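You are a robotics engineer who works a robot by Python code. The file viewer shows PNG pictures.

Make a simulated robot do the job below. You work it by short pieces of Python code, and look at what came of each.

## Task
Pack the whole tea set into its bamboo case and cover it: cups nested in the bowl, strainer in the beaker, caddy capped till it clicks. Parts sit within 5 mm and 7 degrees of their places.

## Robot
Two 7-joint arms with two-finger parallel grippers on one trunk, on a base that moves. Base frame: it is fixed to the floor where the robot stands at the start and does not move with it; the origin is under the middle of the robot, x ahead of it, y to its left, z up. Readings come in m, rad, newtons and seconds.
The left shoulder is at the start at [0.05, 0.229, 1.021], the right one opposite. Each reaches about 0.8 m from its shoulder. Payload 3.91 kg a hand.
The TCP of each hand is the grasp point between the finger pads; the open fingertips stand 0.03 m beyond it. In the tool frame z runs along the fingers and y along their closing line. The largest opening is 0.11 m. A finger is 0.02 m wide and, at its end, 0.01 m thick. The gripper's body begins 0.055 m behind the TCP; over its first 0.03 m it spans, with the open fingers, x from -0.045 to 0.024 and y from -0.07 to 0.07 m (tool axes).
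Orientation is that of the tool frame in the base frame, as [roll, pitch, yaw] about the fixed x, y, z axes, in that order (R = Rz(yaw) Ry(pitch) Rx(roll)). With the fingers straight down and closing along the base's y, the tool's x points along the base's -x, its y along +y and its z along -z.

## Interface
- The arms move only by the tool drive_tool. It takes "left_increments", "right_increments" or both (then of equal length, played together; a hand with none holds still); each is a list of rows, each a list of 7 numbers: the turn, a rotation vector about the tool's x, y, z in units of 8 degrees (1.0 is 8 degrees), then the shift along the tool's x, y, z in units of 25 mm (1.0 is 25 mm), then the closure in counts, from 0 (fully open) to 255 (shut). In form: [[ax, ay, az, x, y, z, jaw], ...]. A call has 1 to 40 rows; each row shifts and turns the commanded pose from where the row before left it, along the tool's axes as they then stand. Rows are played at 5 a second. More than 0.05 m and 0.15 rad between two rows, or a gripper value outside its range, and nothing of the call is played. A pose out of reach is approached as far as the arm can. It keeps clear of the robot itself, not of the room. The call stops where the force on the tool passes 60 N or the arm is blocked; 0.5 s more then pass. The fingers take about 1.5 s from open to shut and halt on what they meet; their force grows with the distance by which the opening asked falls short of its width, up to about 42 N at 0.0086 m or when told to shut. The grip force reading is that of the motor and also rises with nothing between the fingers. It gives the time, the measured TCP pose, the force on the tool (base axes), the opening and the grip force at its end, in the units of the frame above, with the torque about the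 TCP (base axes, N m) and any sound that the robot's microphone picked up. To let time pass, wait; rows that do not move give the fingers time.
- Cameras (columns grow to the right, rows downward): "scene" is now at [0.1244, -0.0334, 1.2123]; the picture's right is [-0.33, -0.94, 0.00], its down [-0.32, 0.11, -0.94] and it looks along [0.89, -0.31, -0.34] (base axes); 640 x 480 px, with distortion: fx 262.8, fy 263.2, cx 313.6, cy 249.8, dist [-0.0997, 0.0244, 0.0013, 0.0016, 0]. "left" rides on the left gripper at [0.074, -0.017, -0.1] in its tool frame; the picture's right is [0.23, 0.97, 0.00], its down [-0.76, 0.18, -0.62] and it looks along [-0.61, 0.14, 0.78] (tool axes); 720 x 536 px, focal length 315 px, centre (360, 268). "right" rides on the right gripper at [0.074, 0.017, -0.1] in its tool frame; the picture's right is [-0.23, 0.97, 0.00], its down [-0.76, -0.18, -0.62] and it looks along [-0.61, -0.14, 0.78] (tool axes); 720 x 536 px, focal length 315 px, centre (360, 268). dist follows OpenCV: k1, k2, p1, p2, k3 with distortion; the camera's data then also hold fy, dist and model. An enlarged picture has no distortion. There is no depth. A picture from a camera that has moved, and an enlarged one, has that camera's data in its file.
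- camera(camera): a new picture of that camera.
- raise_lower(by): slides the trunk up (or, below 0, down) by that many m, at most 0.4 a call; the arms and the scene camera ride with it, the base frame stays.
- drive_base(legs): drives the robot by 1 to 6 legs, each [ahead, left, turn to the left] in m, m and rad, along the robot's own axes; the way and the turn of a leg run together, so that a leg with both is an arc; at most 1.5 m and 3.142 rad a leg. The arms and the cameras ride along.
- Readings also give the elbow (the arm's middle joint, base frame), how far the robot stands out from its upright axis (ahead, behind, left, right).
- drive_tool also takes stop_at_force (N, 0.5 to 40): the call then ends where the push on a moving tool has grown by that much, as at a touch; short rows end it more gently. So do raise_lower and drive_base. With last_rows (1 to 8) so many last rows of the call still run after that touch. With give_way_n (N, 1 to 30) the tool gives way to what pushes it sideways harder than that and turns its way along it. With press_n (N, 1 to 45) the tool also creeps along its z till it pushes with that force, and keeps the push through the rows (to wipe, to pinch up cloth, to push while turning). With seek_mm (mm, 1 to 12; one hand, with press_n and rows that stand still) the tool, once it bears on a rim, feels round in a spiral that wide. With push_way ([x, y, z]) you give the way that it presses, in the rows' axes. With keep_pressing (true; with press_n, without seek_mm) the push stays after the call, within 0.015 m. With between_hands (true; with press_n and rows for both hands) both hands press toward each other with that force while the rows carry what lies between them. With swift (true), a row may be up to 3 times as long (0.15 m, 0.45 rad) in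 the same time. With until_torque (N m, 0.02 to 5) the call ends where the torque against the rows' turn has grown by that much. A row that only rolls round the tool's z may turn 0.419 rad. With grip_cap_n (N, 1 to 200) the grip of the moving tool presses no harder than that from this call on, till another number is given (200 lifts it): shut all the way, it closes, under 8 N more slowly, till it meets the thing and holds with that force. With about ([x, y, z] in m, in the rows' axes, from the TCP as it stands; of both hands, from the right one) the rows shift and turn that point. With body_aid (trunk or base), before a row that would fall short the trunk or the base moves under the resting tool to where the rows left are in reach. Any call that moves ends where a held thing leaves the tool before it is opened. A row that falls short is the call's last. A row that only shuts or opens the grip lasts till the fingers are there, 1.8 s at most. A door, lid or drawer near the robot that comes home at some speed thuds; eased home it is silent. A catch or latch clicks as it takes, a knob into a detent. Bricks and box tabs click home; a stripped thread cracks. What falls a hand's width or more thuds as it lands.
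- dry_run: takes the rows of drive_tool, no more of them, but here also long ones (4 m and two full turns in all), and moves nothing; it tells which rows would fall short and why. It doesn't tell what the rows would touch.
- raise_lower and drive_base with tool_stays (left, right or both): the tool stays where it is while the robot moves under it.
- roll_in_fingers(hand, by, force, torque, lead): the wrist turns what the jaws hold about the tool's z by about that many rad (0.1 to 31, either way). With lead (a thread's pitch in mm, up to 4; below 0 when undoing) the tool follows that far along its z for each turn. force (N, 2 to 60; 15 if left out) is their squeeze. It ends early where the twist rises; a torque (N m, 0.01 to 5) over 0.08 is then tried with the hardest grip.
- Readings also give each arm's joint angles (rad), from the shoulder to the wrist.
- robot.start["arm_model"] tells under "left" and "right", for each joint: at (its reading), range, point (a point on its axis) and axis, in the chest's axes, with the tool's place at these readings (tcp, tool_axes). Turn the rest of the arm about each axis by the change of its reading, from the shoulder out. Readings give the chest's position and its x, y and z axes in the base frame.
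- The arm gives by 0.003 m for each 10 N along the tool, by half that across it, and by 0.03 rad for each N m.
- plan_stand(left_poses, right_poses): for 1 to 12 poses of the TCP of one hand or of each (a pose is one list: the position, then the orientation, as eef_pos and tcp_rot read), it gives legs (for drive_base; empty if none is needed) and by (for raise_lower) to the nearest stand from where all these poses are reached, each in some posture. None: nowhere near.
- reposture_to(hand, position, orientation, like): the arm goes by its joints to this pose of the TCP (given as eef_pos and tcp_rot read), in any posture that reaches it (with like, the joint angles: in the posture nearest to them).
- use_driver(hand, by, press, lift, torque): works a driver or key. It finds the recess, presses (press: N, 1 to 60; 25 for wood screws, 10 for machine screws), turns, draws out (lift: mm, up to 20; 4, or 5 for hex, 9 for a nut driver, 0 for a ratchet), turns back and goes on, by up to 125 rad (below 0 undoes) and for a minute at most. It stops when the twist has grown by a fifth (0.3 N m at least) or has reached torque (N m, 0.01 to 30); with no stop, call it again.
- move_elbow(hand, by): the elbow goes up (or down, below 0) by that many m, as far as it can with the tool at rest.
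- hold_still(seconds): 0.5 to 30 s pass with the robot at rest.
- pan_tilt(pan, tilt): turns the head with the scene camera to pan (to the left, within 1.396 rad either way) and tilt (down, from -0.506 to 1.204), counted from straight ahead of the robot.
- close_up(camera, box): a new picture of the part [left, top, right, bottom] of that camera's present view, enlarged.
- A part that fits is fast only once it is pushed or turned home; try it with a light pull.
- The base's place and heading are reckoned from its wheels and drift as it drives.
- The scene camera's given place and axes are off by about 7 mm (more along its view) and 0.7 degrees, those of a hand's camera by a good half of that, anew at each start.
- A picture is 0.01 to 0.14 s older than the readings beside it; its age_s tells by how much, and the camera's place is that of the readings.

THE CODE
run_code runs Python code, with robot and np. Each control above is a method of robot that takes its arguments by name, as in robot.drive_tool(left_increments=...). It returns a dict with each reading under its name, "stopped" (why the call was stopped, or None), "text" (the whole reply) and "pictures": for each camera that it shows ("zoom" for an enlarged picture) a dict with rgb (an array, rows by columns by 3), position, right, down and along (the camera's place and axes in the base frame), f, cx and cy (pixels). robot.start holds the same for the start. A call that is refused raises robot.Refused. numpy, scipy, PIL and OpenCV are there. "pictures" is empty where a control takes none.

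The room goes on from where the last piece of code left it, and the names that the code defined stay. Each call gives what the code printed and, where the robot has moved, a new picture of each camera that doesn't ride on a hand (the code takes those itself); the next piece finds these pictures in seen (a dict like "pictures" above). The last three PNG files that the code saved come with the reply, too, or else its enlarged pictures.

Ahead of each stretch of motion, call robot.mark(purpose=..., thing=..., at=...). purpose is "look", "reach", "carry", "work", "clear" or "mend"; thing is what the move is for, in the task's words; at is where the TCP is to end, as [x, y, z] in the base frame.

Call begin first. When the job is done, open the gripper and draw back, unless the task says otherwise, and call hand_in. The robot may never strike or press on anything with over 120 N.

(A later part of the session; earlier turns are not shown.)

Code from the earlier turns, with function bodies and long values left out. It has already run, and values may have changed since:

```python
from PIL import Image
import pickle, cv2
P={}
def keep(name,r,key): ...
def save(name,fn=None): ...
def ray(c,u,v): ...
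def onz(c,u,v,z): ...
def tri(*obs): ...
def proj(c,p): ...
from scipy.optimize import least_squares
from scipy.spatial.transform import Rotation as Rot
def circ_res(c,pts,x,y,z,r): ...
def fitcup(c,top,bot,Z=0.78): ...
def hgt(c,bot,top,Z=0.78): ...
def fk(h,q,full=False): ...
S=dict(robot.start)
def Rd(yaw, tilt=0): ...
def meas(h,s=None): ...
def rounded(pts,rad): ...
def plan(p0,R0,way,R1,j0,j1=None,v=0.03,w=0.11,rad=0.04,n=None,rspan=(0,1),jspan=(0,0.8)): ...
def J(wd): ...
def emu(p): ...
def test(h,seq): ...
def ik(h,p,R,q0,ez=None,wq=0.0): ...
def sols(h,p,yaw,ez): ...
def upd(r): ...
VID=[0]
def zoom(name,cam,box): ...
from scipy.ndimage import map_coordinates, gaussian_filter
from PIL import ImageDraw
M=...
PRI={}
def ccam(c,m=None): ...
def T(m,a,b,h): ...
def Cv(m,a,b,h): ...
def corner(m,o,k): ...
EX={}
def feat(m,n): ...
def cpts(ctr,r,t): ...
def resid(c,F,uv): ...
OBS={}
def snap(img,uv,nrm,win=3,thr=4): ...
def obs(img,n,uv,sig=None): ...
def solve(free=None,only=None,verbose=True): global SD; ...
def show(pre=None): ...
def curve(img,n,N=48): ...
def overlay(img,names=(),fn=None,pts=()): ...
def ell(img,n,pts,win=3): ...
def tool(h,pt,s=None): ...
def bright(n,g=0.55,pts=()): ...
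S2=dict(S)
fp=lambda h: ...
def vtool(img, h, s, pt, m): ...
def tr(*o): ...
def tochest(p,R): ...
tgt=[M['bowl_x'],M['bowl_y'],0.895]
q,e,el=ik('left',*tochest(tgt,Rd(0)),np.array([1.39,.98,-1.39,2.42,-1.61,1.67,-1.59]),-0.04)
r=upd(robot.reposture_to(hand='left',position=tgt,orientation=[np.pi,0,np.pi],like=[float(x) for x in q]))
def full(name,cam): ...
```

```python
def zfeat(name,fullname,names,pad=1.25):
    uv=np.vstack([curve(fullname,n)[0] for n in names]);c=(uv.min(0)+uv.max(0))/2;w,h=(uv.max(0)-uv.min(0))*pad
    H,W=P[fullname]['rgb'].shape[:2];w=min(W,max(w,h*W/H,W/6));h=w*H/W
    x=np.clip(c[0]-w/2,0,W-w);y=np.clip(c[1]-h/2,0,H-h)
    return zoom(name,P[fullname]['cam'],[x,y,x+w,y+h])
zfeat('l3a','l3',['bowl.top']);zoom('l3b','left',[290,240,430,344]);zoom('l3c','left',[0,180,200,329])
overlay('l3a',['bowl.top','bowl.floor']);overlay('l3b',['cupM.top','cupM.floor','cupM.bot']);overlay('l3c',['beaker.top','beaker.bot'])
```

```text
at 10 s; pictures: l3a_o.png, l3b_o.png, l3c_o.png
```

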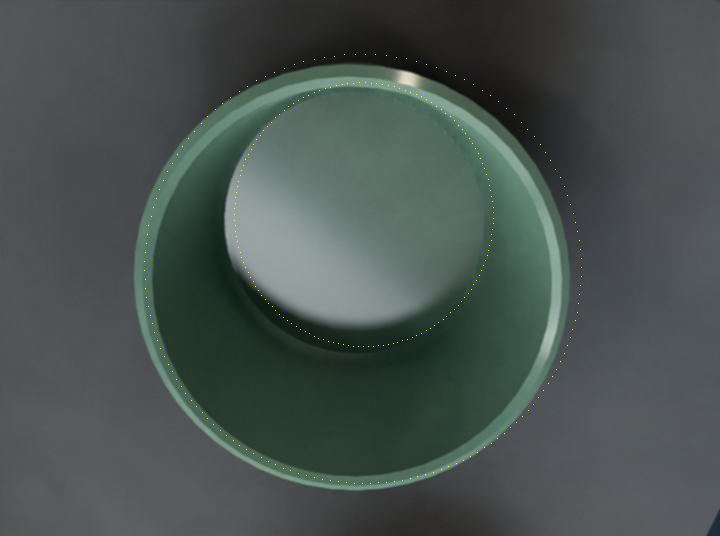

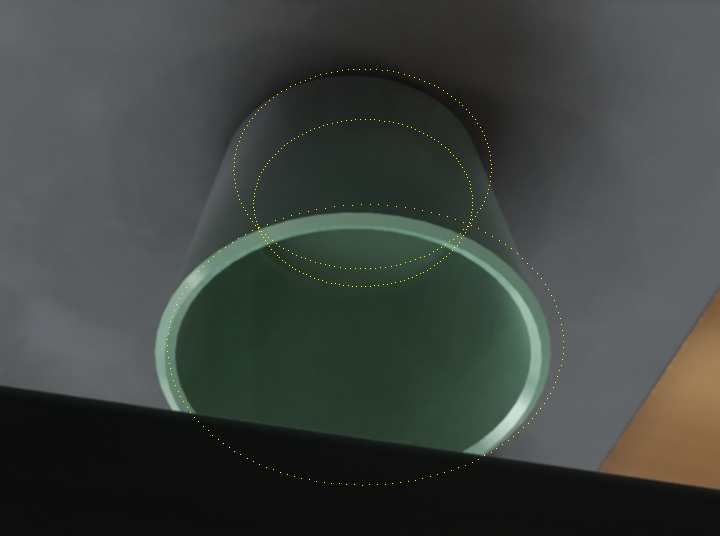

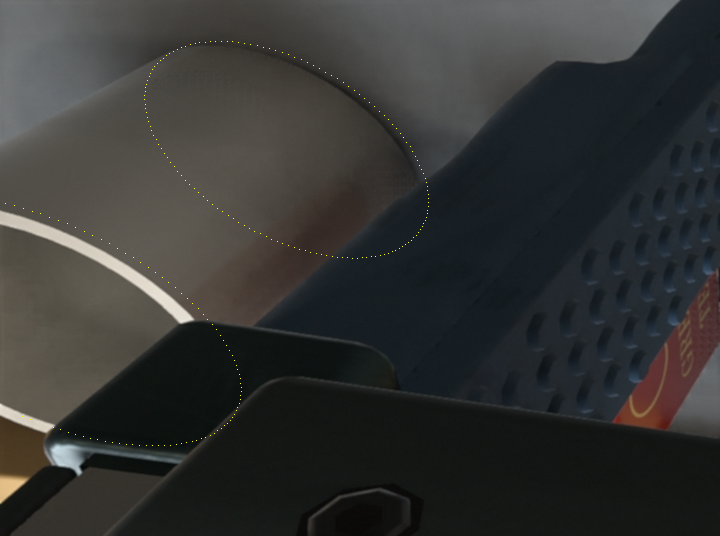

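```python
ell('l3a','bowl.top',[(134,275),(570,280),(352,63),(352,490),(200,124),(506,126),(198,427),(507,428)])
obs('l3a','bowl.floor',[(224,215),(485,222),(355,352),(245,150),(420,106),(465,150),(275,325),(232,262)],2)
obs('l3b','cupM.top',[(154,352),(551,355),(355,212),(186,275),(255,231),(470,238),(527,285),(535,410),(170,410),(490,452)],1.5)
obs('l3c','beaker.top',[(0,210),(80,234),(150,277),(194,319),(0,413),(45,433)],1.5)
del OBS['l2b','cupM.floor'],OBS['l2b','cupL.floor']
for k in PRI:
    if k.startswith('v('): PRI[k]=(0,.0006 if int(k[-1])<3 else .0015)
solve();show();print({k:round(M[k]*1000,1) for k in M if k.startswith('v(')})
```

```text
worst [(3.9, 'r2f2', 'r2f2b'), (2.4, 'l2f1', 'l2f1b'), (1.9, 'l3c', 'beaker.top'), (1.5, 's2tray', 'neck.top'), (1.3, 'l2f1', 'l2f1a'), (1.0, 's2tray', 'beaker.bot')]
Z=767.4(1.8), tx=923.2(1.2), ty=-238.0(0.7), ta=54.8(1.9), tW=108.9(0.5), tL=249.4(0.7), tH=33.0(0.6), fW=118.6(0.8), fL=259.8(0.8), fH=6.5(0.6), p1=82.1(0.3), p1x=-0.1(0.2), p1w=53.0(0.3), p2=3.1(0.3), p2x=0.0(0.2), p2r=30.5(0.2), p3=-77.9(0.4), p3x=0.0(0.2), p3r=36.2(0.2), pH=7.4(0.8), cx=838.9(1.2), cy=-517.5(0.8), ca=-115.6(2.2), cL=260.0(1.0), cW=119.7(0.5), cH=83.7(0.8), bowl_x=682.8(0.7), bowl_y=-74.3(0.7), bowl_h=45.1(0.9), bowl_r=38.1(0.1), bowl_b=30.1(0.5), cupL_x=970.7(1.3), cupL_y=-36.0(0.8), cupL_h=45.6(0.9), cupL_r=34.5(0.2), cupL_b=25.7(0.9), cupM_x=792.7(0.9), cupM_y=-45.0(0.7), cupM_h=45.3(0.9), cupM_r=31.2(0.1), cupM_b=22.9(0.6), cupS_x=946.1(1.4), cupS_y=-424.1(0.9), cupS_h=45.4(0.8), cupS_r=27.4(0.2), cupS_b=19.0(0.9), beaker_x=790.9(0.9), beaker_y=-277.9(0.6), beaker_h=62.4(0.6), beaker_r=29.1(0.1), beaker_b=27.8(0.4), cap_x=871.5(1.1), cap_y=-18.9(0.8), cap_h=13.3(0.9), cap_r=18.3(0.1), cap_b=18.9(0.6), neck_x=799.2(0.9), neck_y=-209.6(0.6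), neck_h=64.3(0.6), neck_r=15.6(0.1), neck_b=15.0(50.0), strainer_x=665.7(0.9), strainer_y=-480.4(0.7), strainer_h=47.8(0.9), strainer_r=30.1(0.1), strainer_b=22.6(0.5), scene0=-12.1(1.3), scene1=0.1(1.4), scene2=6.0(1.3), scene3=-3.8(2.5), scene4=7.6(2.3), scene5=0.1(1.9), left0=3.1(0.4), left1=3.3(0.7), left2=5.1(1.1), left3=5.1(2.3), left4=5.3(2.1), left5=12.1(1.3), right0=0.9(0.4), right1=0.1(0.7), right2=-3.5(1.1), right3=-0.6(2.6), right4=1.1(2.1), right5=-0.7(1.5), gx=9.6(0.1), gy=55.0(0.3), gz=30.0(1.0), bowl_fh=5.9(1.0), bowl_fr=26.6(0.1), cupM_fh=12.3(2.6), cupM_fr=17.7(1.4), cupL_fh=8.4(7.9), cupL_fr=25.3(8.1)
{"v('scene', 0)0": -0.1, "v('scene', 0)1": 0.0, "v('scene', 0)2": 0.0, "v('scene', 0)3": -0.1, "v('scene', 0)4": 0.1, "v('scene', 0)5": 0.0, "v('left', 0)0": -0.6, "v('left', 0)1": 0.0, "v('left', 0)2": 0.2, "v('left', 0)3": -0.1, "v('left', 0)4": 0.3, "v('left', 0)5": 0.6, "v('right', 0)0": -0.1, "v('right', 0)1": 0.5, "v('right', 0)2": 0.0, "v('right', 0)3": -0.5, "v('right', 0)4": -0.2, "v('right', 0)5": 1.0, "v('left', 1)0": 1.2, "v('left', 1)1": -0.4, "v('left', 1)2": -0.2, "v('left', 1)3": 0.8, "v('left', 1)4": 0.2, "v('left', 1)5": -0.5}
at 10 s; pictures: none, as the robot has not moved
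```

```python
CMD={'left':[np.array(tgt),Rd(0),0],'right':[*meas('right'),0]}
def rep(h,r):
    p,R=meas(h);print(h,'t',r['time_s'],'stop:',r['stopped'],'pos',p,'err mm',((p-CMD[h][0])*1000).round(1),'rot mrad',((R*CMD[h][1].inv()).as_rotvec()*1000).round(1),'F',r[h+'_contact_force'],'T',r[h+'_ft_torque'],'w',r[h+'_gripper_width'],'grip',r[h+'_grasp_force'])
    ex=[l for l in r['text'].split('\n') if not l.startswith(('left_','right_','time_s','trunk','robot x','stands','chest','head'))]
    if ex: print('   ',ex)
def mk(h,way,R=None,j=None,**kw):
    p0,R0,j0=CMD[h];R=R0 if R is None else R;j=j0 if j is None else j
    return plan(p0,R0,way,R,j0,j,**kw),[np.array(way[-1],float),R,j]
def run(d,**opt):
    n=max(len(v[0]) for v in d.values())
    r=upd(robot.drive_tool(**{h+'_increments':v[0]+[[0,0,0,0,0,0,v[1][2]]]*(n-len(v[0])) for h,v in d.items()},**opt));VID[0]+=1
    for h,v in d.items():
        CMD[h]=v[1];rep(h,r)
        if r['stopped']: CMD[h]=[meas(h)[0],v[1][1],v[1][2]]
    return r
def go(h,way,R=None,j=None,opt={},**kw): return run({h:mk(h,way,R,j,**kw)},**opt)
def grip(h,j,**opt): return run({h:([[0,0,0,0,0,0,j]],[CMD[h][0],CMD[h][1],j])},**opt)
def dry(h,way,R=None,j=None,**kw):
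    t=robot.dry_run(**{h+'_increments':mk(h,way,R,j,**kw)[0]})['text'];print('dry:',t);return t
r=go('left',[[M['bowl_x'],M['bowl_y'],0.8305]],j=J(.092),v=.02)
assert not r['stopped']
r=grip('left',255,grip_cap_n=12)
full('l4','left');overlay('l4',['bowl.top'])
p3=T(M,0,M['p3'],0);print(p3)
dry('left',[[M['bowl_x'],M['bowl_y'],0.925],[p3[0]-.02,p3[1]+.02,.925],[p3[0],p3[1],.878]])
```

```text
left t 10.9 stop: None pos [ 0.6843 -0.0744  0.8315] err mm [ 1.5 -0.1  1. ] rot mrad [-1.6  4.  -2.6] F [0.3, 0.9, -0.1] T [0.02, -0.01, 0.0] w 0.0918 grip 0.1
    ["left joints allow a turn about the tool's z of: [1.396, -4.887]"]
left t 16.4 stop: None pos [ 0.6842 -0.0745  0.8315] err mm [ 1.4 -0.2  1. ] rot mrad [ 0.6 -1.   2.6] F [0.6, -0.9, 0.0] T [-0.01, 0.01, -0.01] w 0.0124 grip 0.3
    ["left joints allow a turn about the tool's z of: [1.396, -4.887]"]
[ 0.9275 -0.3158  0.7674]
dry: every row is in reach
at 17 s; pictures: scene, l4_o.png
```

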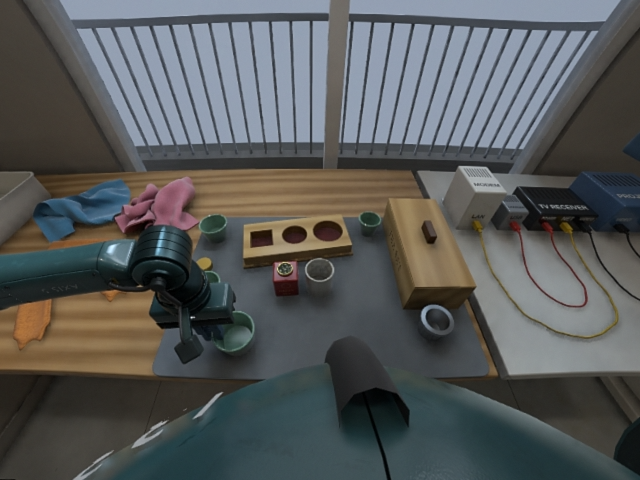

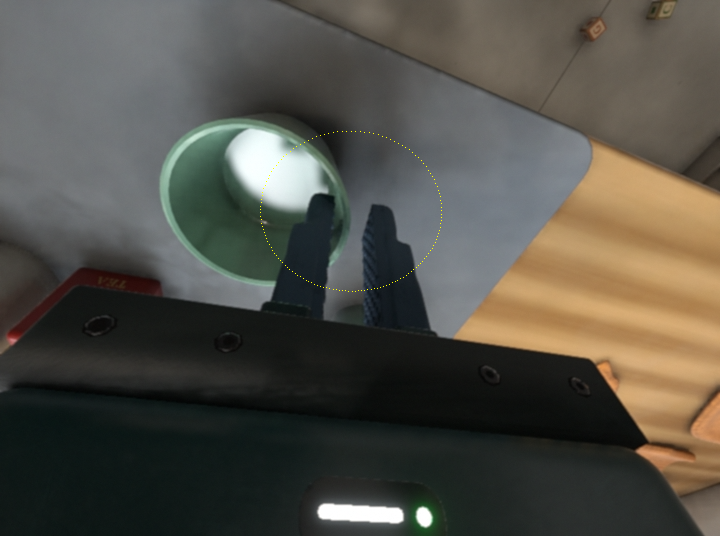

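```python
print(r['text'])
rr=robot.camera(camera='left');print(rr['text'])
zoom('l4a','left',[140,95,440,318]);zoom('s4a','scene',[170,285,277,365])
w=S['left_gripper_width']/2
pts=[tool('left',[x,y,z]) for x in(-.01,.01) for y in(-w,w) for z in(.03,)]
bright('l4a',.6,pts);bright('s4a',.6,pts)
```

```text
time_s: 16.4
left_eef_pos: [0.6842, -0.0745, 0.8315]
left_tcp_rot: [3.141, 0.001, -3.139]
left_contact_force: [0.6, -0.9, 0.0]
left_mean force: [-0.02, -0.45, 0.3]
left_ft_torque: [-0.01, 0.01, -0.01]
left_gripper_width: 0.0124
left_grasp_force: 0.3
left_joint angles: [1.154, 0.988, -1.484, 2.349, -1.918, 1.546, -1.677]
left_elbow: [0.633, 0.2187, 1.0378]
right_eef_pos: [0.618, -0.5578, 1.192]
right_tcp_rot: [3.14, -0.001, 3.035]
right_contact_force: [0.0, 0.3, 0.1]
right_mean force: [-0.01, 0.01, -0.14]
right_ft_torque: [0.02, 0.02, -0.01]
right_gripper_width: 0.11
right_grasp_force: 0.2
right_joint angles: [-0.014, 2.154, 0.682, 1.976, -0.749, 1.829, -2.405]
right_elbow: [0.375, -0.718, 1.2916]
left joints allow a turn about the tool's z of: [1.396, -4.887]
trunk travel left (down, up): [-0.331, 0.172]
robot x, y, heading: [0.3659, -0.2288, -0.106]
stands out: [0.35, 0.295, 0.537, 0.555]
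chest position: [0.3616, -0.2291, 1.111]
chest axes: [[0.9943, -0.1066, 0.0], [0.1066, 0.9943, 0.0], [0.0, 0.0, 1.0]]
head pan, tilt: [0.002, 0.848]
taken
at 17 s; pictures: l4a_b.png, s4a_b.png
```

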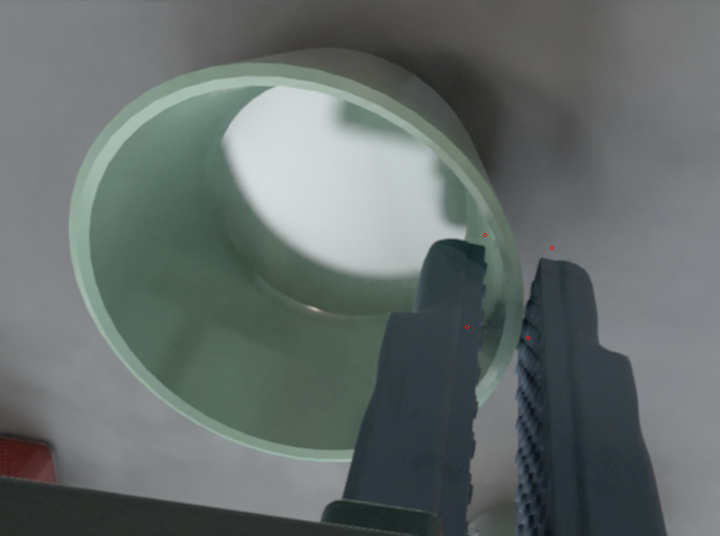

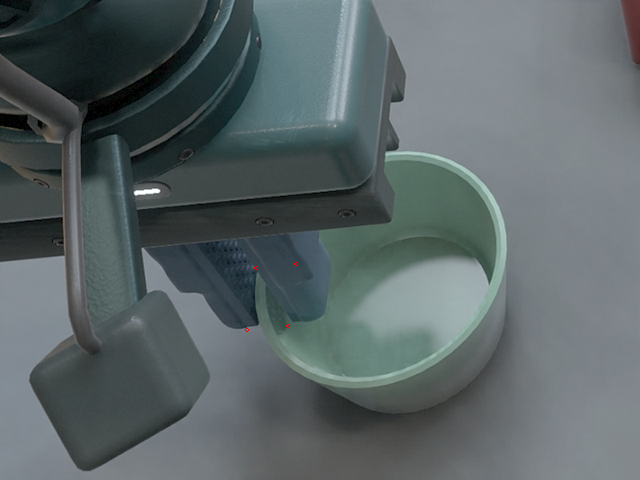

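```python
def fitrim(obsd,r,c0,tilt=True,freer=False):
    def f(x):
        c=x[:3];n=Rot.from_rotvec([x[3],x[4],0]).apply([0,0,1]);out=[x[3:5]*(0 if tilt else 1e4),[(x[5]-r)*(0 if freer else 1e6)]]
        for img,uv in obsd.items():
            cc=ccam(img);uv=np.array(uv,float)
            d=cc['along']+((uv[:,:1]-cc['cx'])*cc['right']+(uv[:,1:]-cc['cy'])*cc['down'])/cc['f']
            X=cc['position']+d*(((c-cc['position'])@n)/(d@n))[:,None];out.append((np.linalg.norm(X-c,axis=1)-x[5])*1000)
        return np.concatenate(out)
    s=least_squares(f,[*c0,0,0,r],x_scale=.001,loss='soft_l1',f_scale=.2);return s.x[:3],np.degrees(s.x[3:5]).round(1),round(s.x[5],4),round(float(np.sqrt(np.mean(s.fun**2))),2)
def ellpts(img,pts,win=3,mask=None):
    (x,y),(a,b),an=cv2.fitEllipse(np.array(pts,np.float32));t=np.linspace(0,2*np.pi,60,endpoint=False);R2=Rot.from_euler('z',an,degrees=True).as_matrix()[:2,:2]
    uv=np.stack([a/2*np.cos(t),b/2*np.sin(t)],1)@R2.T+[x,y];nn=np.stack([b*np.cos(t),a*np.sin(t)],1)@R2.T;nn/=np.linalg.norm(nn,axis=1)[:,None]
    o=snap(img,uv,nn,win);return o if mask is None else o[[not mask(*p) for p in o]]
a=ellpts('l4a',[(68,228),(100,135),(160,86),(265,62),(380,90),(470,163),(523,295),(495,385),(315,461),(200,433),(110,350)],mask=lambda u,v:u>345 and v>300)
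b=ellpts('s4a',[(400,151),(470,172),(507,245),(480,330),(420,376),(355,389),(290,365),(256,310)],mask=lambda u,v:u<400 and v<290)
c0=[.68,-.11,.8125]
print(fitrim({'l4a':a},.0381,c0,False),fitrim({'l4a':a},.0381,c0),fitrim({'s4a':b},.0381,c0,False),fitrim({'l4a':a,'s4a':b},.0381,c0,True,True),sep='\n')
print(tr(('l4a',541,258),('s4a',258,326)),tr(('l4a',485,247),('s4a',299,322)))
full('l4n','left');save('l4n')
```

```text
(array([ 0.6869, -0.1098,  0.8138]), array([-0.,  0.]), np.float64(0.0381), 0.06)
(array([ 0.687 , -0.1098,  0.8136]), array([-0.5, -0.1]), np.float64(0.0381), 0.03)
(array([ 0.6868, -0.1104,  0.8117]), array([0., 0.]), np.float64(0.0381), 0.28)
(array([ 0.6871, -0.1101,  0.8126]), array([-1. , -0.2]), np.float64(0.0381), 0.45)
(array([ 0.6789, -0.069 ,  0.7948]), [0.0008, 0.0008]) (array([ 0.6814, -0.0798,  0.7894]), [0.001, 0.001])
at 17 s; pictures: l4n.png
```

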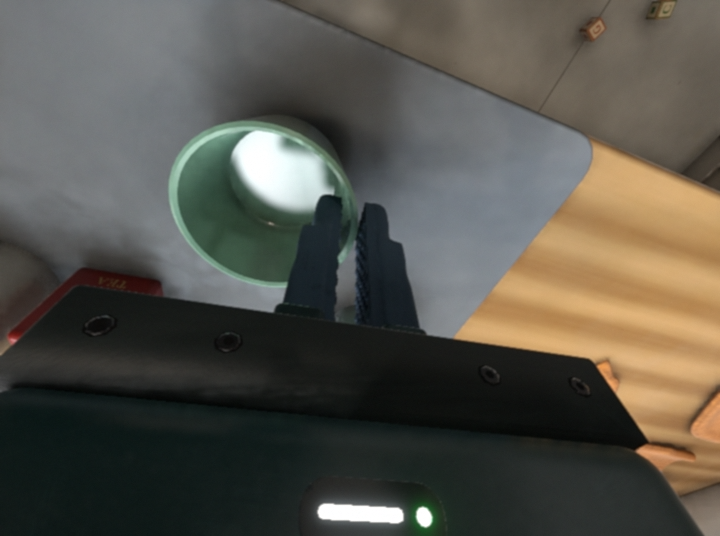

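```python
robot.mark(purpose='mend',thing='bowl',at=[.687,-.109,.8305])
r=grip('left',J(.024),grip_cap_n=200)
r=go('left',[[.683,-.0745,.866],[.686,-.108,.868]],j=J(.1),v=.014,rad=.015,jspan=(.15,1))
full('l5','left');zoom('l5a','left',[240,95,470,266]);save('l5');save('l5a')
```

```text
left t 17.5 stop: None pos [ 0.6842 -0.0741  0.8314] err mm [1.4 0.2 0.9] rot mrad [-4.6 -1.   0.6] F [0.2, 0.0, 0.5] T [0.02, 0.01, 0.01] w 0.0238 grip 0.2
    ["left joints allow a turn about the tool's z of: [1.396, -4.887]"]
left t 19.1 stop: None pos [ 0.687  -0.109   0.8681] err mm [ 1.  -1.   0.1] rot mrad [-4.6 -3.   2.6] F [-0.4, -0.3, 0.1] T [0.0, -0.02, -0.01] w 0.1008 grip 0.1
    ["left joints allow a turn about the tool's z of: [1.396, -4.712]"]
at 19 s; pictures: scene, l5.png, l5a.png
```

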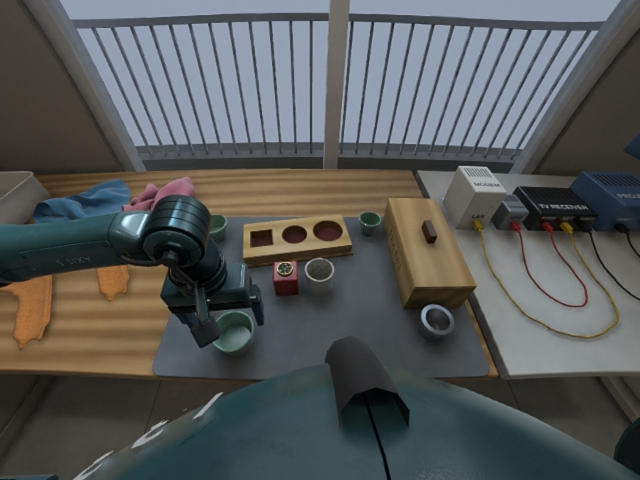

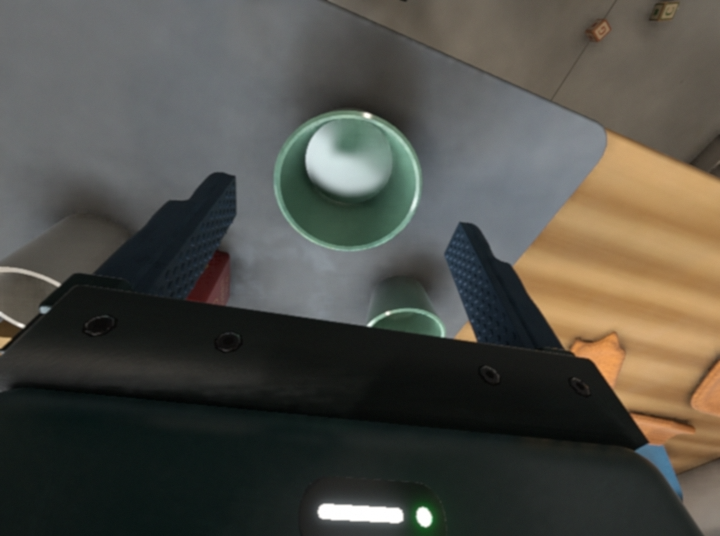

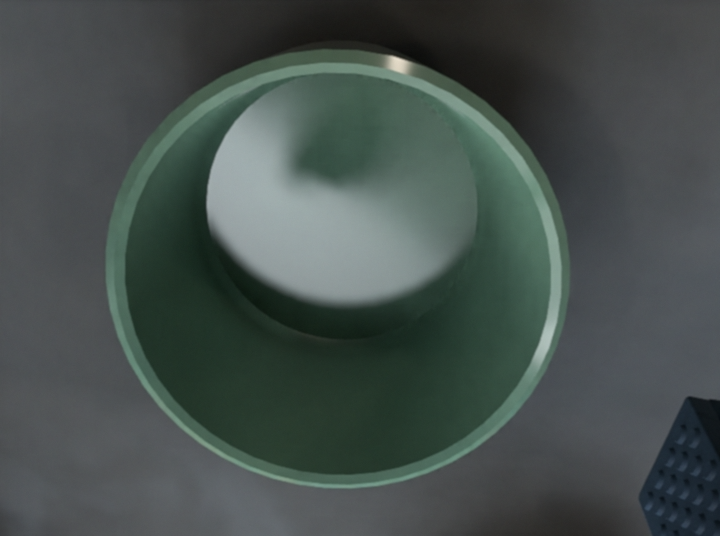

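```python
def zworld(name,cam,ctr,r,pad=1.35):
    c=full(name+'F',cam);uv=proj(ccam(c),cpts(np.array(ctr),r,np.linspace(0,6.28,24)));m=(uv.min(0)+uv.max(0))/2;w,h=(uv.max(0)-uv.min(0))*pad
    H,W=c['rgb'].shape[:2];w=min(W,max(w,h*W/H,W/6));h=w*H/W
    x=np.clip(m[0]-w/2,0,W-w);y=np.clip(m[1]-h/2,0,H-h);return zoom(name,cam,[x,y,x+w,y+h])
def findrim(img,ctr,r,rng=.008,zr=.003,tilt=False,arc=None,mask=None,draw=True):
    cc=ccam(img);im=gaussian_filter(P[img]['rgb'].astype(float),(1.3,1.3,0));gy,gx=np.gradient(im,axis=(0,1))
    t=np.linspace(0,2*np.pi,72,endpoint=False) if arc is None else np.radians(np.linspace(*arc,60));ctr=np.array(ctr,float)
    def nr(c):
        uv=proj(cc,cpts(c,r,t));d=proj(cc,cpts(c,r,t+.01))-uv;d/=np.linalg.norm(d,axis=1)[:,None];return uv,np.stack([-d[:,1],d[:,0]],1)
    n0=nr(ctr)[1];H,W=im.shape[:2]
    g=np.arange(-rng,rng+1e-9,.0004);G=np.array(np.meshgrid(g,g,np.arange(-zr,zr+1e-9,.001))).reshape(3,-1).T+ctr
    uv=proj(cc,(G[:,None]+cpts(np.zeros(3),r,t)).reshape(-1,3)).reshape(len(G),-1,2)
    ok=(uv[...,0]>0)&(uv[...,0]<W-1)&(uv[...,1]>0)&(uv[...,1]<H-1)
    u=np.clip(uv[...,0].round().astype(int),0,W-1);v=np.clip(uv[...,1].round().astype(int),0,H-1)
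    sc=(np.sqrt(np.minimum(np.linalg.norm(gx[v,u]*n0[:,:1]+gy[v,u]*n0[:,1:],axis=-1),12))*ok).mean(1)
    c=G[sc.argmax()];o=snap(img,*nr(c),win=3,thr=3)
    if mask: o=o[[not mask(*p) for p in o]]
    res=fitrim({img:o},r,c,tilt)
    if draw:
        I=Image.fromarray(P[img]['rgb']);d=ImageDraw.Draw(I)
        for u,v in o: d.ellipse([u-1,v-1,u+1,v+1],outline=(255,0,0))
        I.save(img+'_f.png')
    print(img,'rim',*res,'n',len(o));FOUND[img]=o;return res
FOUND={}
c=findrim('l5a',[.687,-.109,.813],.0381)[0]
assert np.hypot(c[0]-.687,c[1]+.109)<.006
r=go('left',[[c[0]-.001,c[1]+.0005,0.8285]],j=J(.092),v=.015)
zworld('l6','left',c,.0381);c6=findrim('l6',c,.0381)[0];save('l6F')
```

```text
l5a rim [ 0.6878 -0.1089  0.8136] [-0. -0.] 0.0381 0.04 n 72
left t 20.4 stop: None pos [ 0.6876 -0.1092  0.8295] err mm [ 0.8 -0.8  1. ] rot mrad [-2.6 -3.   2.6] F [-0.9, -0.1, -0.5] T [0.03, -0.04, 0.0] w 0.0915 grip 0.1
    ["left joints allow a turn about the tool's z of: [1.396, -4.712]"]
l6 rim [ 0.6898 -0.1085  0.8101] [ 0. -0.] 0.0381 0.15 n 58
at 20 s; pictures: scene, l5a_f.png, l6_f.png, l6F.png
```

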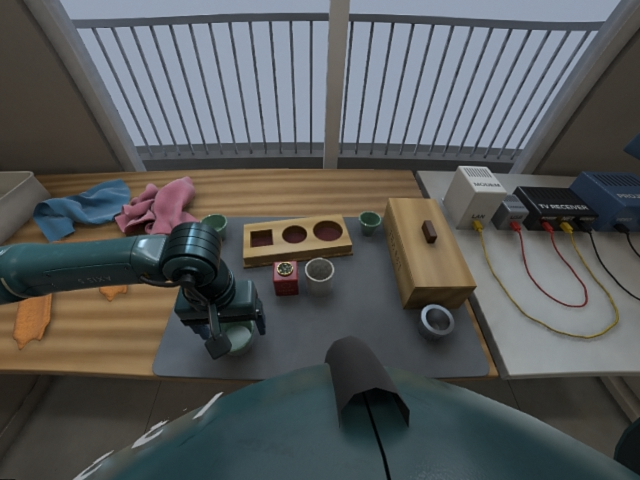

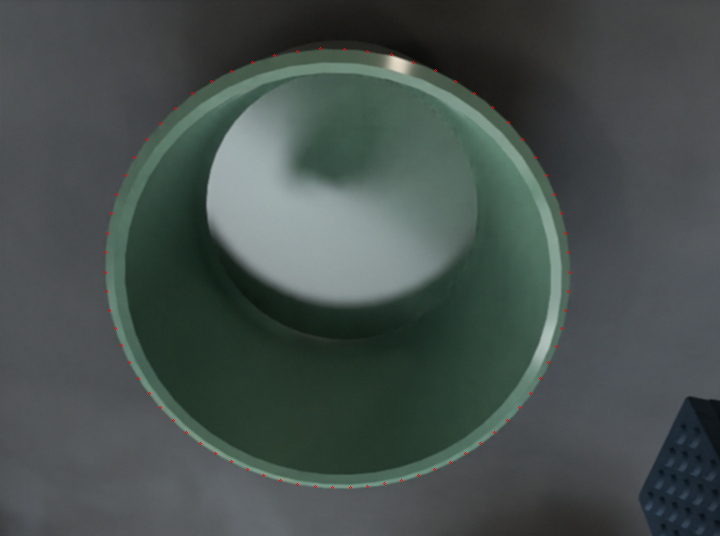

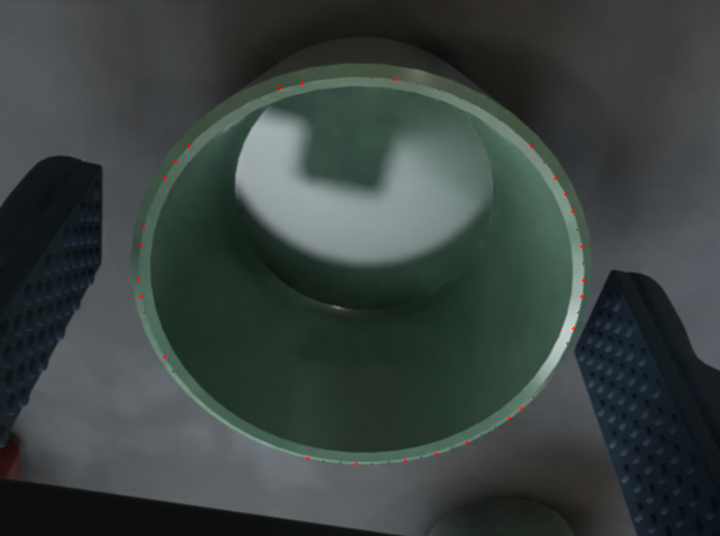

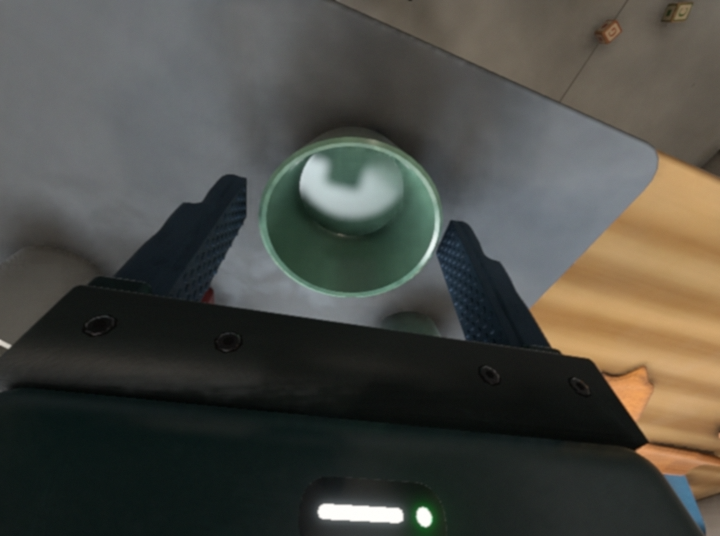

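```python
r=grip('left',J(.072))
def green(img):
    a=P[img]['rgb'].astype(float);a=gaussian_filter(a,(.8,.8,0));g=(a[...,1]-.5*a[...,0]-.5*a[...,2])
    c=dict(P[img]);c['rgb']=np.repeat(np.clip(g*9+40,0,255).astype(np.uint8)[...,None],3,2);P[img+'g']=c;return img+'g'
zworld('l7','left',c,.0381);c7=findrim(green('l7'),c,.0381,tilt=True)[0];findrim(green('l6'),c,.0381,tilt=True,draw=False);save('l7')
```

```text
left t 21.0 stop: None pos [ 0.6877 -0.109   0.8294] err mm [ 0.9 -0.6  0.9] rot mrad [-2.6 -3.   2.6] F [0.0, -0.1, -0.5] T [-0.03, 0.01, -0.03] w 0.0754 grip 14.9
    ["left joints allow a turn about the tool's z of: [1.396, -4.712]"]
l7g rim [ 0.6872 -0.1092  0.8131] [-0.1 -0.1] 0.0381 0.05 n 72
l6g rim [ 0.6871 -0.109   0.813 ] [-0.2 -0.2] 0.0381 0.05 n 72
at 21 s; pictures: scene, l7g_f.png, l7.png
```

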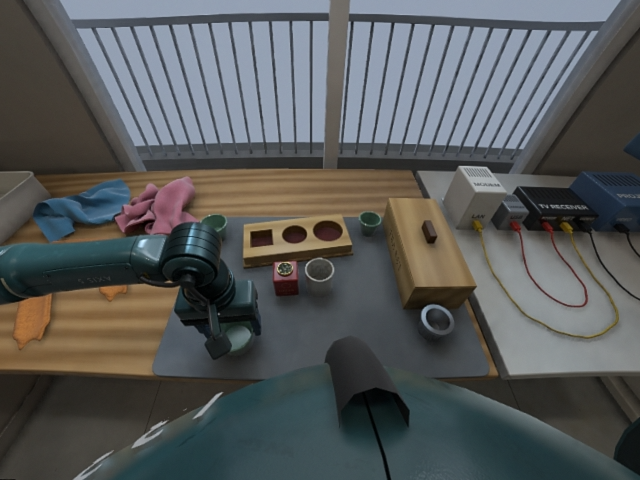

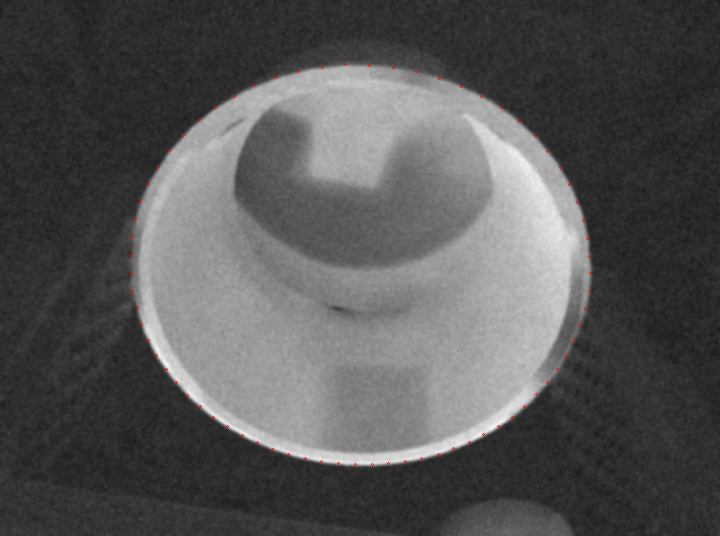

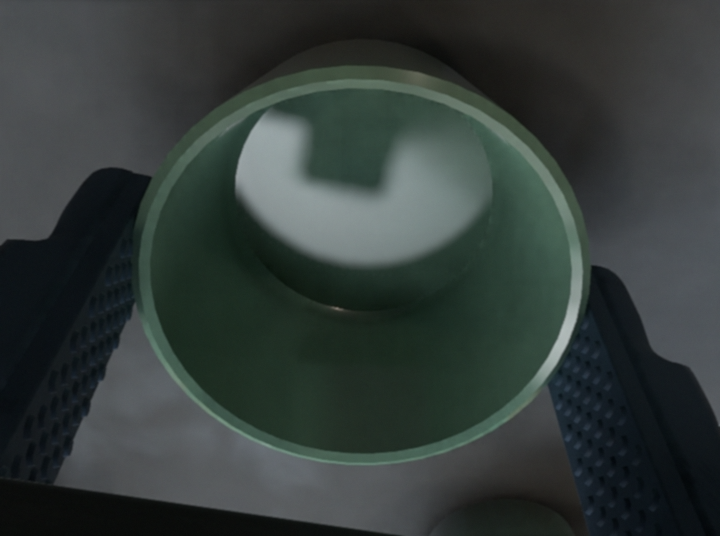

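```python
def intool(h,c): p,R=meas(h);return R.inv().apply(np.array(c)-p)
held=intool('left',c7);print(held)
robot.mark(purpose='carry',thing='bowl',at=[float(p3[0]),float(p3[1]),.837])
p=CMD['left'][0];way=[[p[0],p[1],.925],[p3[0]-.001,p3[1]+.0005,.925],[p3[0]-.001,p3[1]+.0005,.874]]
assert 'every row' in dry('left',way)
r=go('left',way,rad=.05)
zworld('l8','left',tool('left',held),.0381,1.6);c8=findrim(green('l8'),tool('left',held),.0381,tilt=True,draw=False)[0];print(intool('left',c8))
TR=['tray.N','tray.F','tray.L','tray.R','p2.top','p3.top','sq.N','sq.F','sq.L','sq.R','fl.N','fl.R','fl.L']
overlay('l8F',TR);overlay('l8',TR);zoom('s8','scene',[275,185,382,265]);overlay('s8',TR)
```

```text
[ 0.0005 -0.0001  0.0163]
dry: every row is in reach
left t 25.2 stop: None pos [ 0.927 -0.315  0.874] err mm [0.5 0.3 0. ] rot mrad [-2.6 -3.   2.6] F [-0.6, -0.3, -1.4] T [0.0, 0.03, 0.0] w 0.0753 grip 15.4
    ["left joints allow a turn about the tool's z of: [0.698, -5.236]"]
l8g rim [ 0.9262 -0.3162  0.8576] [0.1 0.3] 0.0381 0.12 n 64
[ 0.0008 -0.0012  0.0164]
at 25 s; pictures: scene, l8F_o.png, l8_o.png, s8_o.png
```

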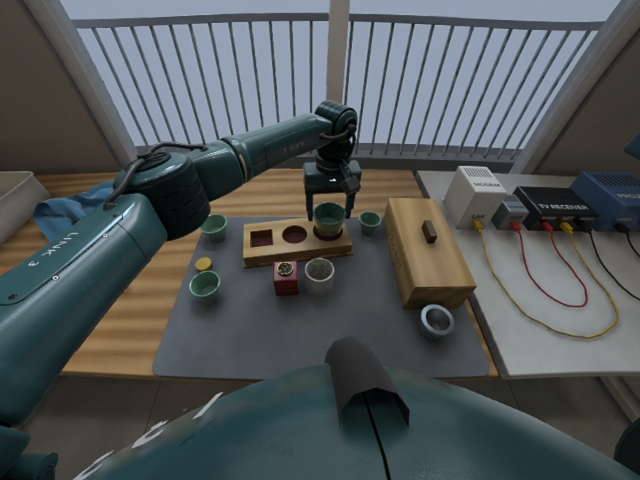

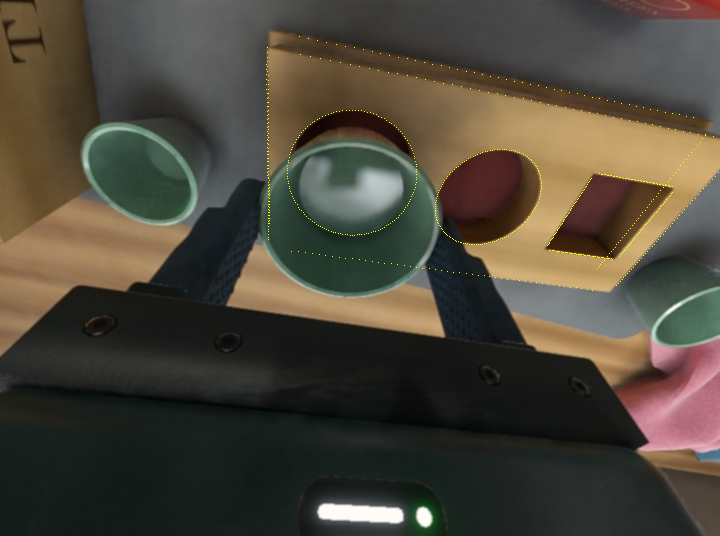

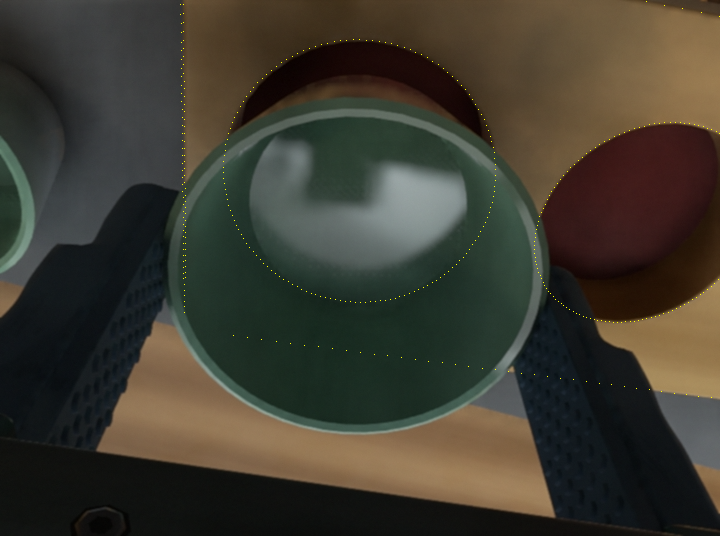

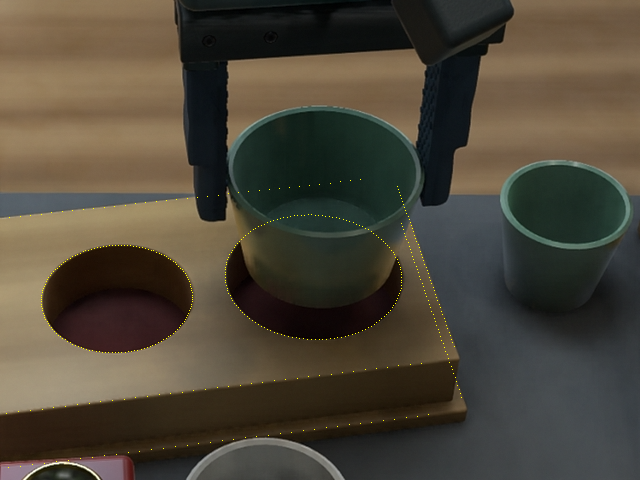

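```python
zoom('l8t','left',[400,90,720,328]);zoom('l8s','left',[60,100,240,234])
p=CMD['left'][0]+[.0011,.0003,-.0382]
r=go('left',[p],v=.007,opt=dict(stop_at_force=4))
zworld('l9','left',tool('left',held),.0381,1.6);c9=findrim(green('l9'),tool('left',held),.0381,tilt=True,draw=False)[0];print(intool('left',c9));overlay('l9',TR)
```

```text
left t 27.2 stop: None pos [ 0.9271 -0.3142  0.8368] err mm [-0.5  0.8  1. ] rot mrad [-4.6 -3.   0.6] F [-0.2, -1.4, 0.3] T [0.02, 0.01, -0.01] w 0.0754 grip 14.9
    ["left joints allow a turn about the tool's z of: [0.698, -5.236]"]
l9g rim [ 0.9281 -0.3135  0.821 ] [-0.1 -0.1] 0.0381 0.11 n 68
[-0.0009  0.0008  0.0158]
at 27 s; pictures: scene, l9_o.png
```

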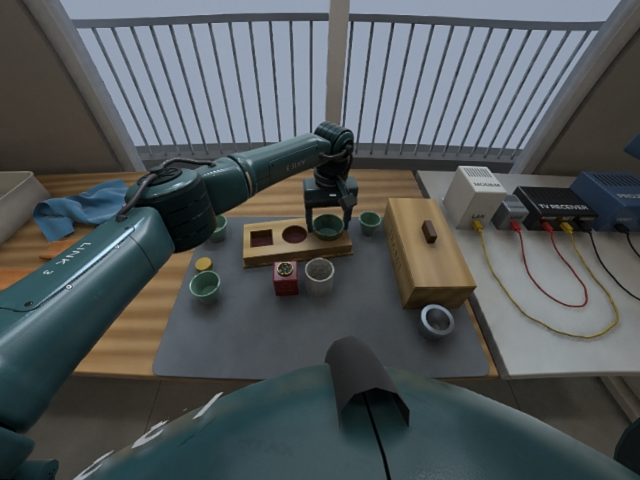

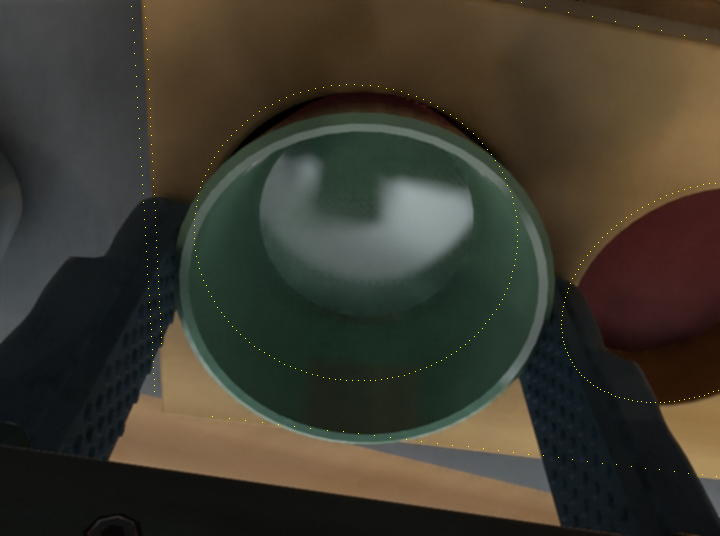

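```python
def axes(c): return np.stack([c['right'],c['down'],c['along']],1)
CT={}
for h,img in(('left','l2f1'),('right','r2f1')):
    c=ccam(img);o=vtool(img,h,S2,[0,0,0],M);Rt=np.stack([vtool(img,h,S2,e,M)-o for e in np.eye(3)],1)
    CT[h]=(np.linalg.inv(axes(c))@(o-c['position']),np.linalg.inv(axes(c))@Rt)
def rel(img,p):   # a point measured in a hand picture, in that hand's tool frame
    c=ccam(img);o,Rt=CT[P[img]['cam']];return Rt.T@(np.linalg.inv(axes(c))@(np.array(p)-c['position'])-o)
def cmdw(img,p):  # the same point in the frame of the commanded pose
    h=P[img]['cam'];return CMD[h][0]+CMD[h][1].apply(rel(img,p))
print(rel('l7',c7),rel('l8',c8),rel('l9',c9))
def top(o): return feat(M,o+'.top')[1]
robot.mark(purpose='clear',thing='bowl',at=[.927,-.315,.89])
r=grip('left',J(.088))
cL=top('cupL');robot.mark(purpose='reach',thing='large cup',at=[float(cL[0]),float(cL[1]),.8375])
p=CMD['left'][0];way=[[p[0],p[1],.895],[cL[0],cL[1],.895],[cL[0],cL[1],.868]]
assert 'every row' in dry('left',way)
r=go('left',way,rad=.035)
zworld('l10','left',cL,M['cupL_r']);c=findrim(green('l10'),cL,M['cupL_r'],draw=False)[0];print(rel('l10',c));save('l10');save('l10F')
zworld('s10','scene',[p3[0],p3[1],.82],.0381);findrim(green('s10'),[p3[0],p3[1],.82],.0381,zr=0,draw=False);save('s10')
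```

```text
[0.002  0.0002 0.0151] [0.002  0.0002 0.0152] [0.002  0.0002 0.0153]
left t 27.8 stop: None pos [ 0.9285 -0.3128  0.8346] err mm [ 0.9  2.2 -1.2] rot mrad [-2.6 -3.   0.6] F [0.0, 0.0, -0.2] T [-0.02, -0.02, -0.01] w 0.0886 grip 0.0
    ["left joints allow a turn about the tool's z of: [0.698, -5.236]"]
dry: every row is in reach
left t 31.3 stop: None pos [ 0.9706 -0.0371  0.8685] err mm [-0.1 -1.1  0.5] rot mrad [-2.6 -1.   0.6] F [-0.5, -0.8, -0.7] T [0.01, -0.03, -0.01] w 0.0886 grip 0.1
    ["left joints allow a turn about the tool's z of: [0.349, -5.585]"]
l10g rim [ 0.9716 -0.0358  0.8126] [-0. -0.] 0.0345 0.05 n 72
[0.0013 0.0019 0.0546]
s10g rim [ 0.9285 -0.3159  0.8192] [-0.  0.] 0.0381 0.17 n 72
at 31 s; pictures: scene, l10.png, l10F.png, s10.png
```

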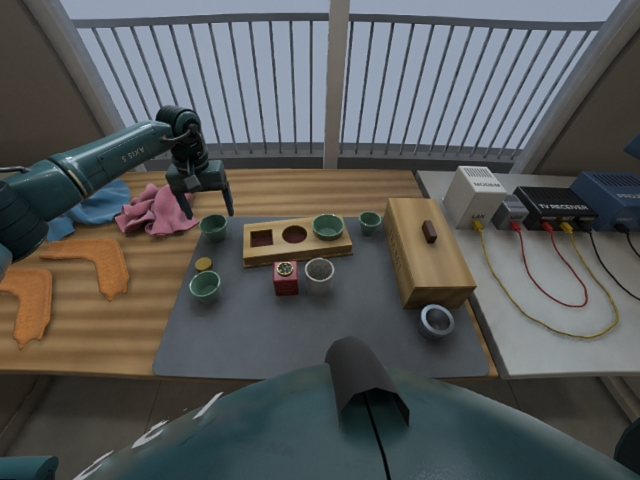

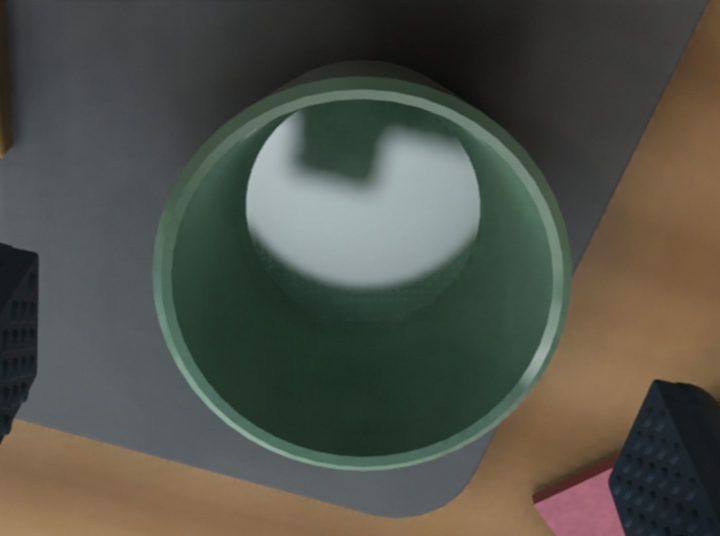

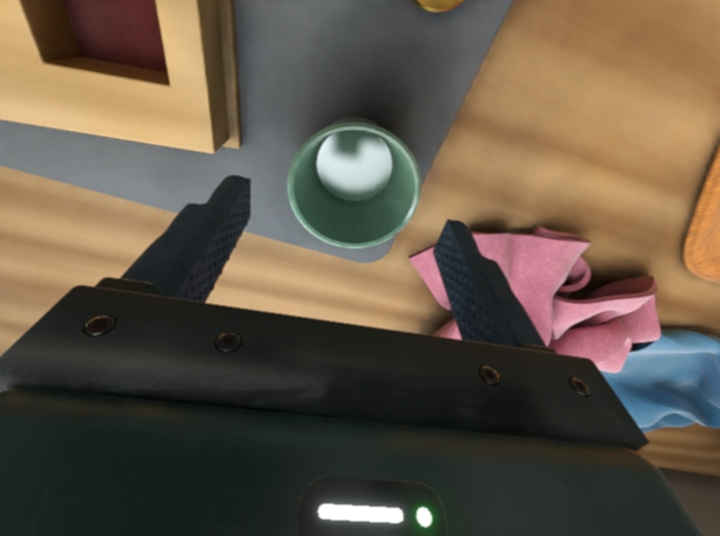

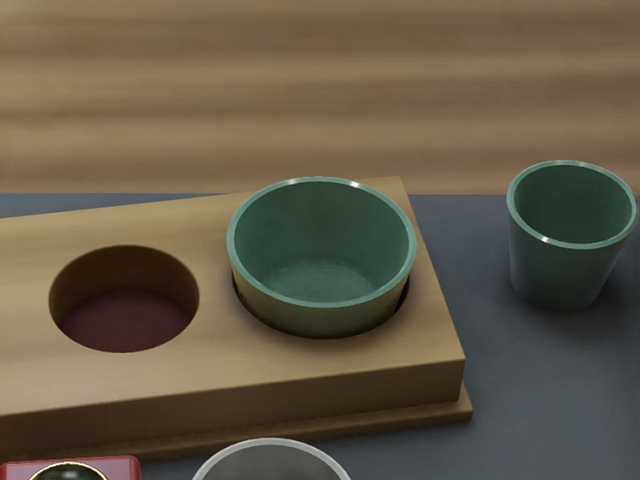

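```python
def floorfit(img,c,pts):
    s=least_squares(lambda x:circ_res(ccam(img),pts,c[0],c[1],c[2]-x[0],x[1]),[.039,.023],x_scale=.001,gtol=1e-14);print('floor depth, r',s.x,np.abs(s.fun).max())
floorfit('l10',c,[(246,205),(481,205),(262,148),(298,113),(465,150),(441,124),(253,245),(473,245)])
floorfit('l7',c7,[(234,190),(494,190),(250,135),(272,112),(478,133)])
def pickcup(h,img,c,o,nm,depth=.0055):
    rr=M[o+'_r'];p=cmdw(img,c)+[0,0,.03-depth]-CMD[h][1].apply([.0005,0,0])
    r=go(h,[p],j=J(2*rr+.014),v=.013);assert not r['stopped']
    zworld(nm,h,c,rr,1.6);save(nm);c2,tl,_,rms=findrim(green(nm),c,rr,draw=False);q=rel(nm,c2);print('before closing',q)
    assert rms<.2 and len(FOUND[nm+'g'])>55 and np.hypot(q[0],q[1])<.003 and abs(q[2]-.03+depth)<.0012
    r=grip(h,J(2*rr-.004))
    zworld(nm+'b',h,c,rr,1.6);save(nm+'b');c2=findrim(green(nm+'b'),c,rr,tilt=True,draw=False)[0];q=rel(nm+'b',c2);print('held',q);return q
held=pickcup('left','l10',c,'cupL','l11')
```

```text
floor depth, r [0.0372 0.0228] 0.00028383254819233997
floor depth, r [0.0353 0.0264] 0.0005707932953404118
left t 32.3 stop: None pos [ 0.9702 -0.035   0.8367] err mm [ 0.3 -0.9 -1.2] rot mrad [-2.6 -1.   0.6] F [-0.3, -0.7, 1.0] T [0.01, 0.02, 0.03] w 0.0834 grip 0.1
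    ["left joints allow a turn about the tool's z of: [0.349, -5.585]"]
l11g rim [ 0.971  -0.0353  0.8122] [-0. -0.] 0.0345 0.11 n 71
before closing [ 0.0012 -0.0004  0.0236]
left t 32.8 stop: None pos [ 0.9702 -0.035   0.8367] err mm [ 0.3 -0.9 -1.2] rot mrad [-2.6 -1.   0.6] F [-0.5, -0.7, 0.6] T [0.01, 0.01, 0.03] w 0.0676 grip 9.1
    ["left joints allow a turn about the tool's z of: [0.349, -5.585]"]
l11bg rim [ 0.9713 -0.0347  0.8121] [-0.3 -0.4] 0.0345 0.12 n 69
held [0.0008 0.0002 0.0237]
at 33 s; pictures: scene, l11.png, l11b.png
```

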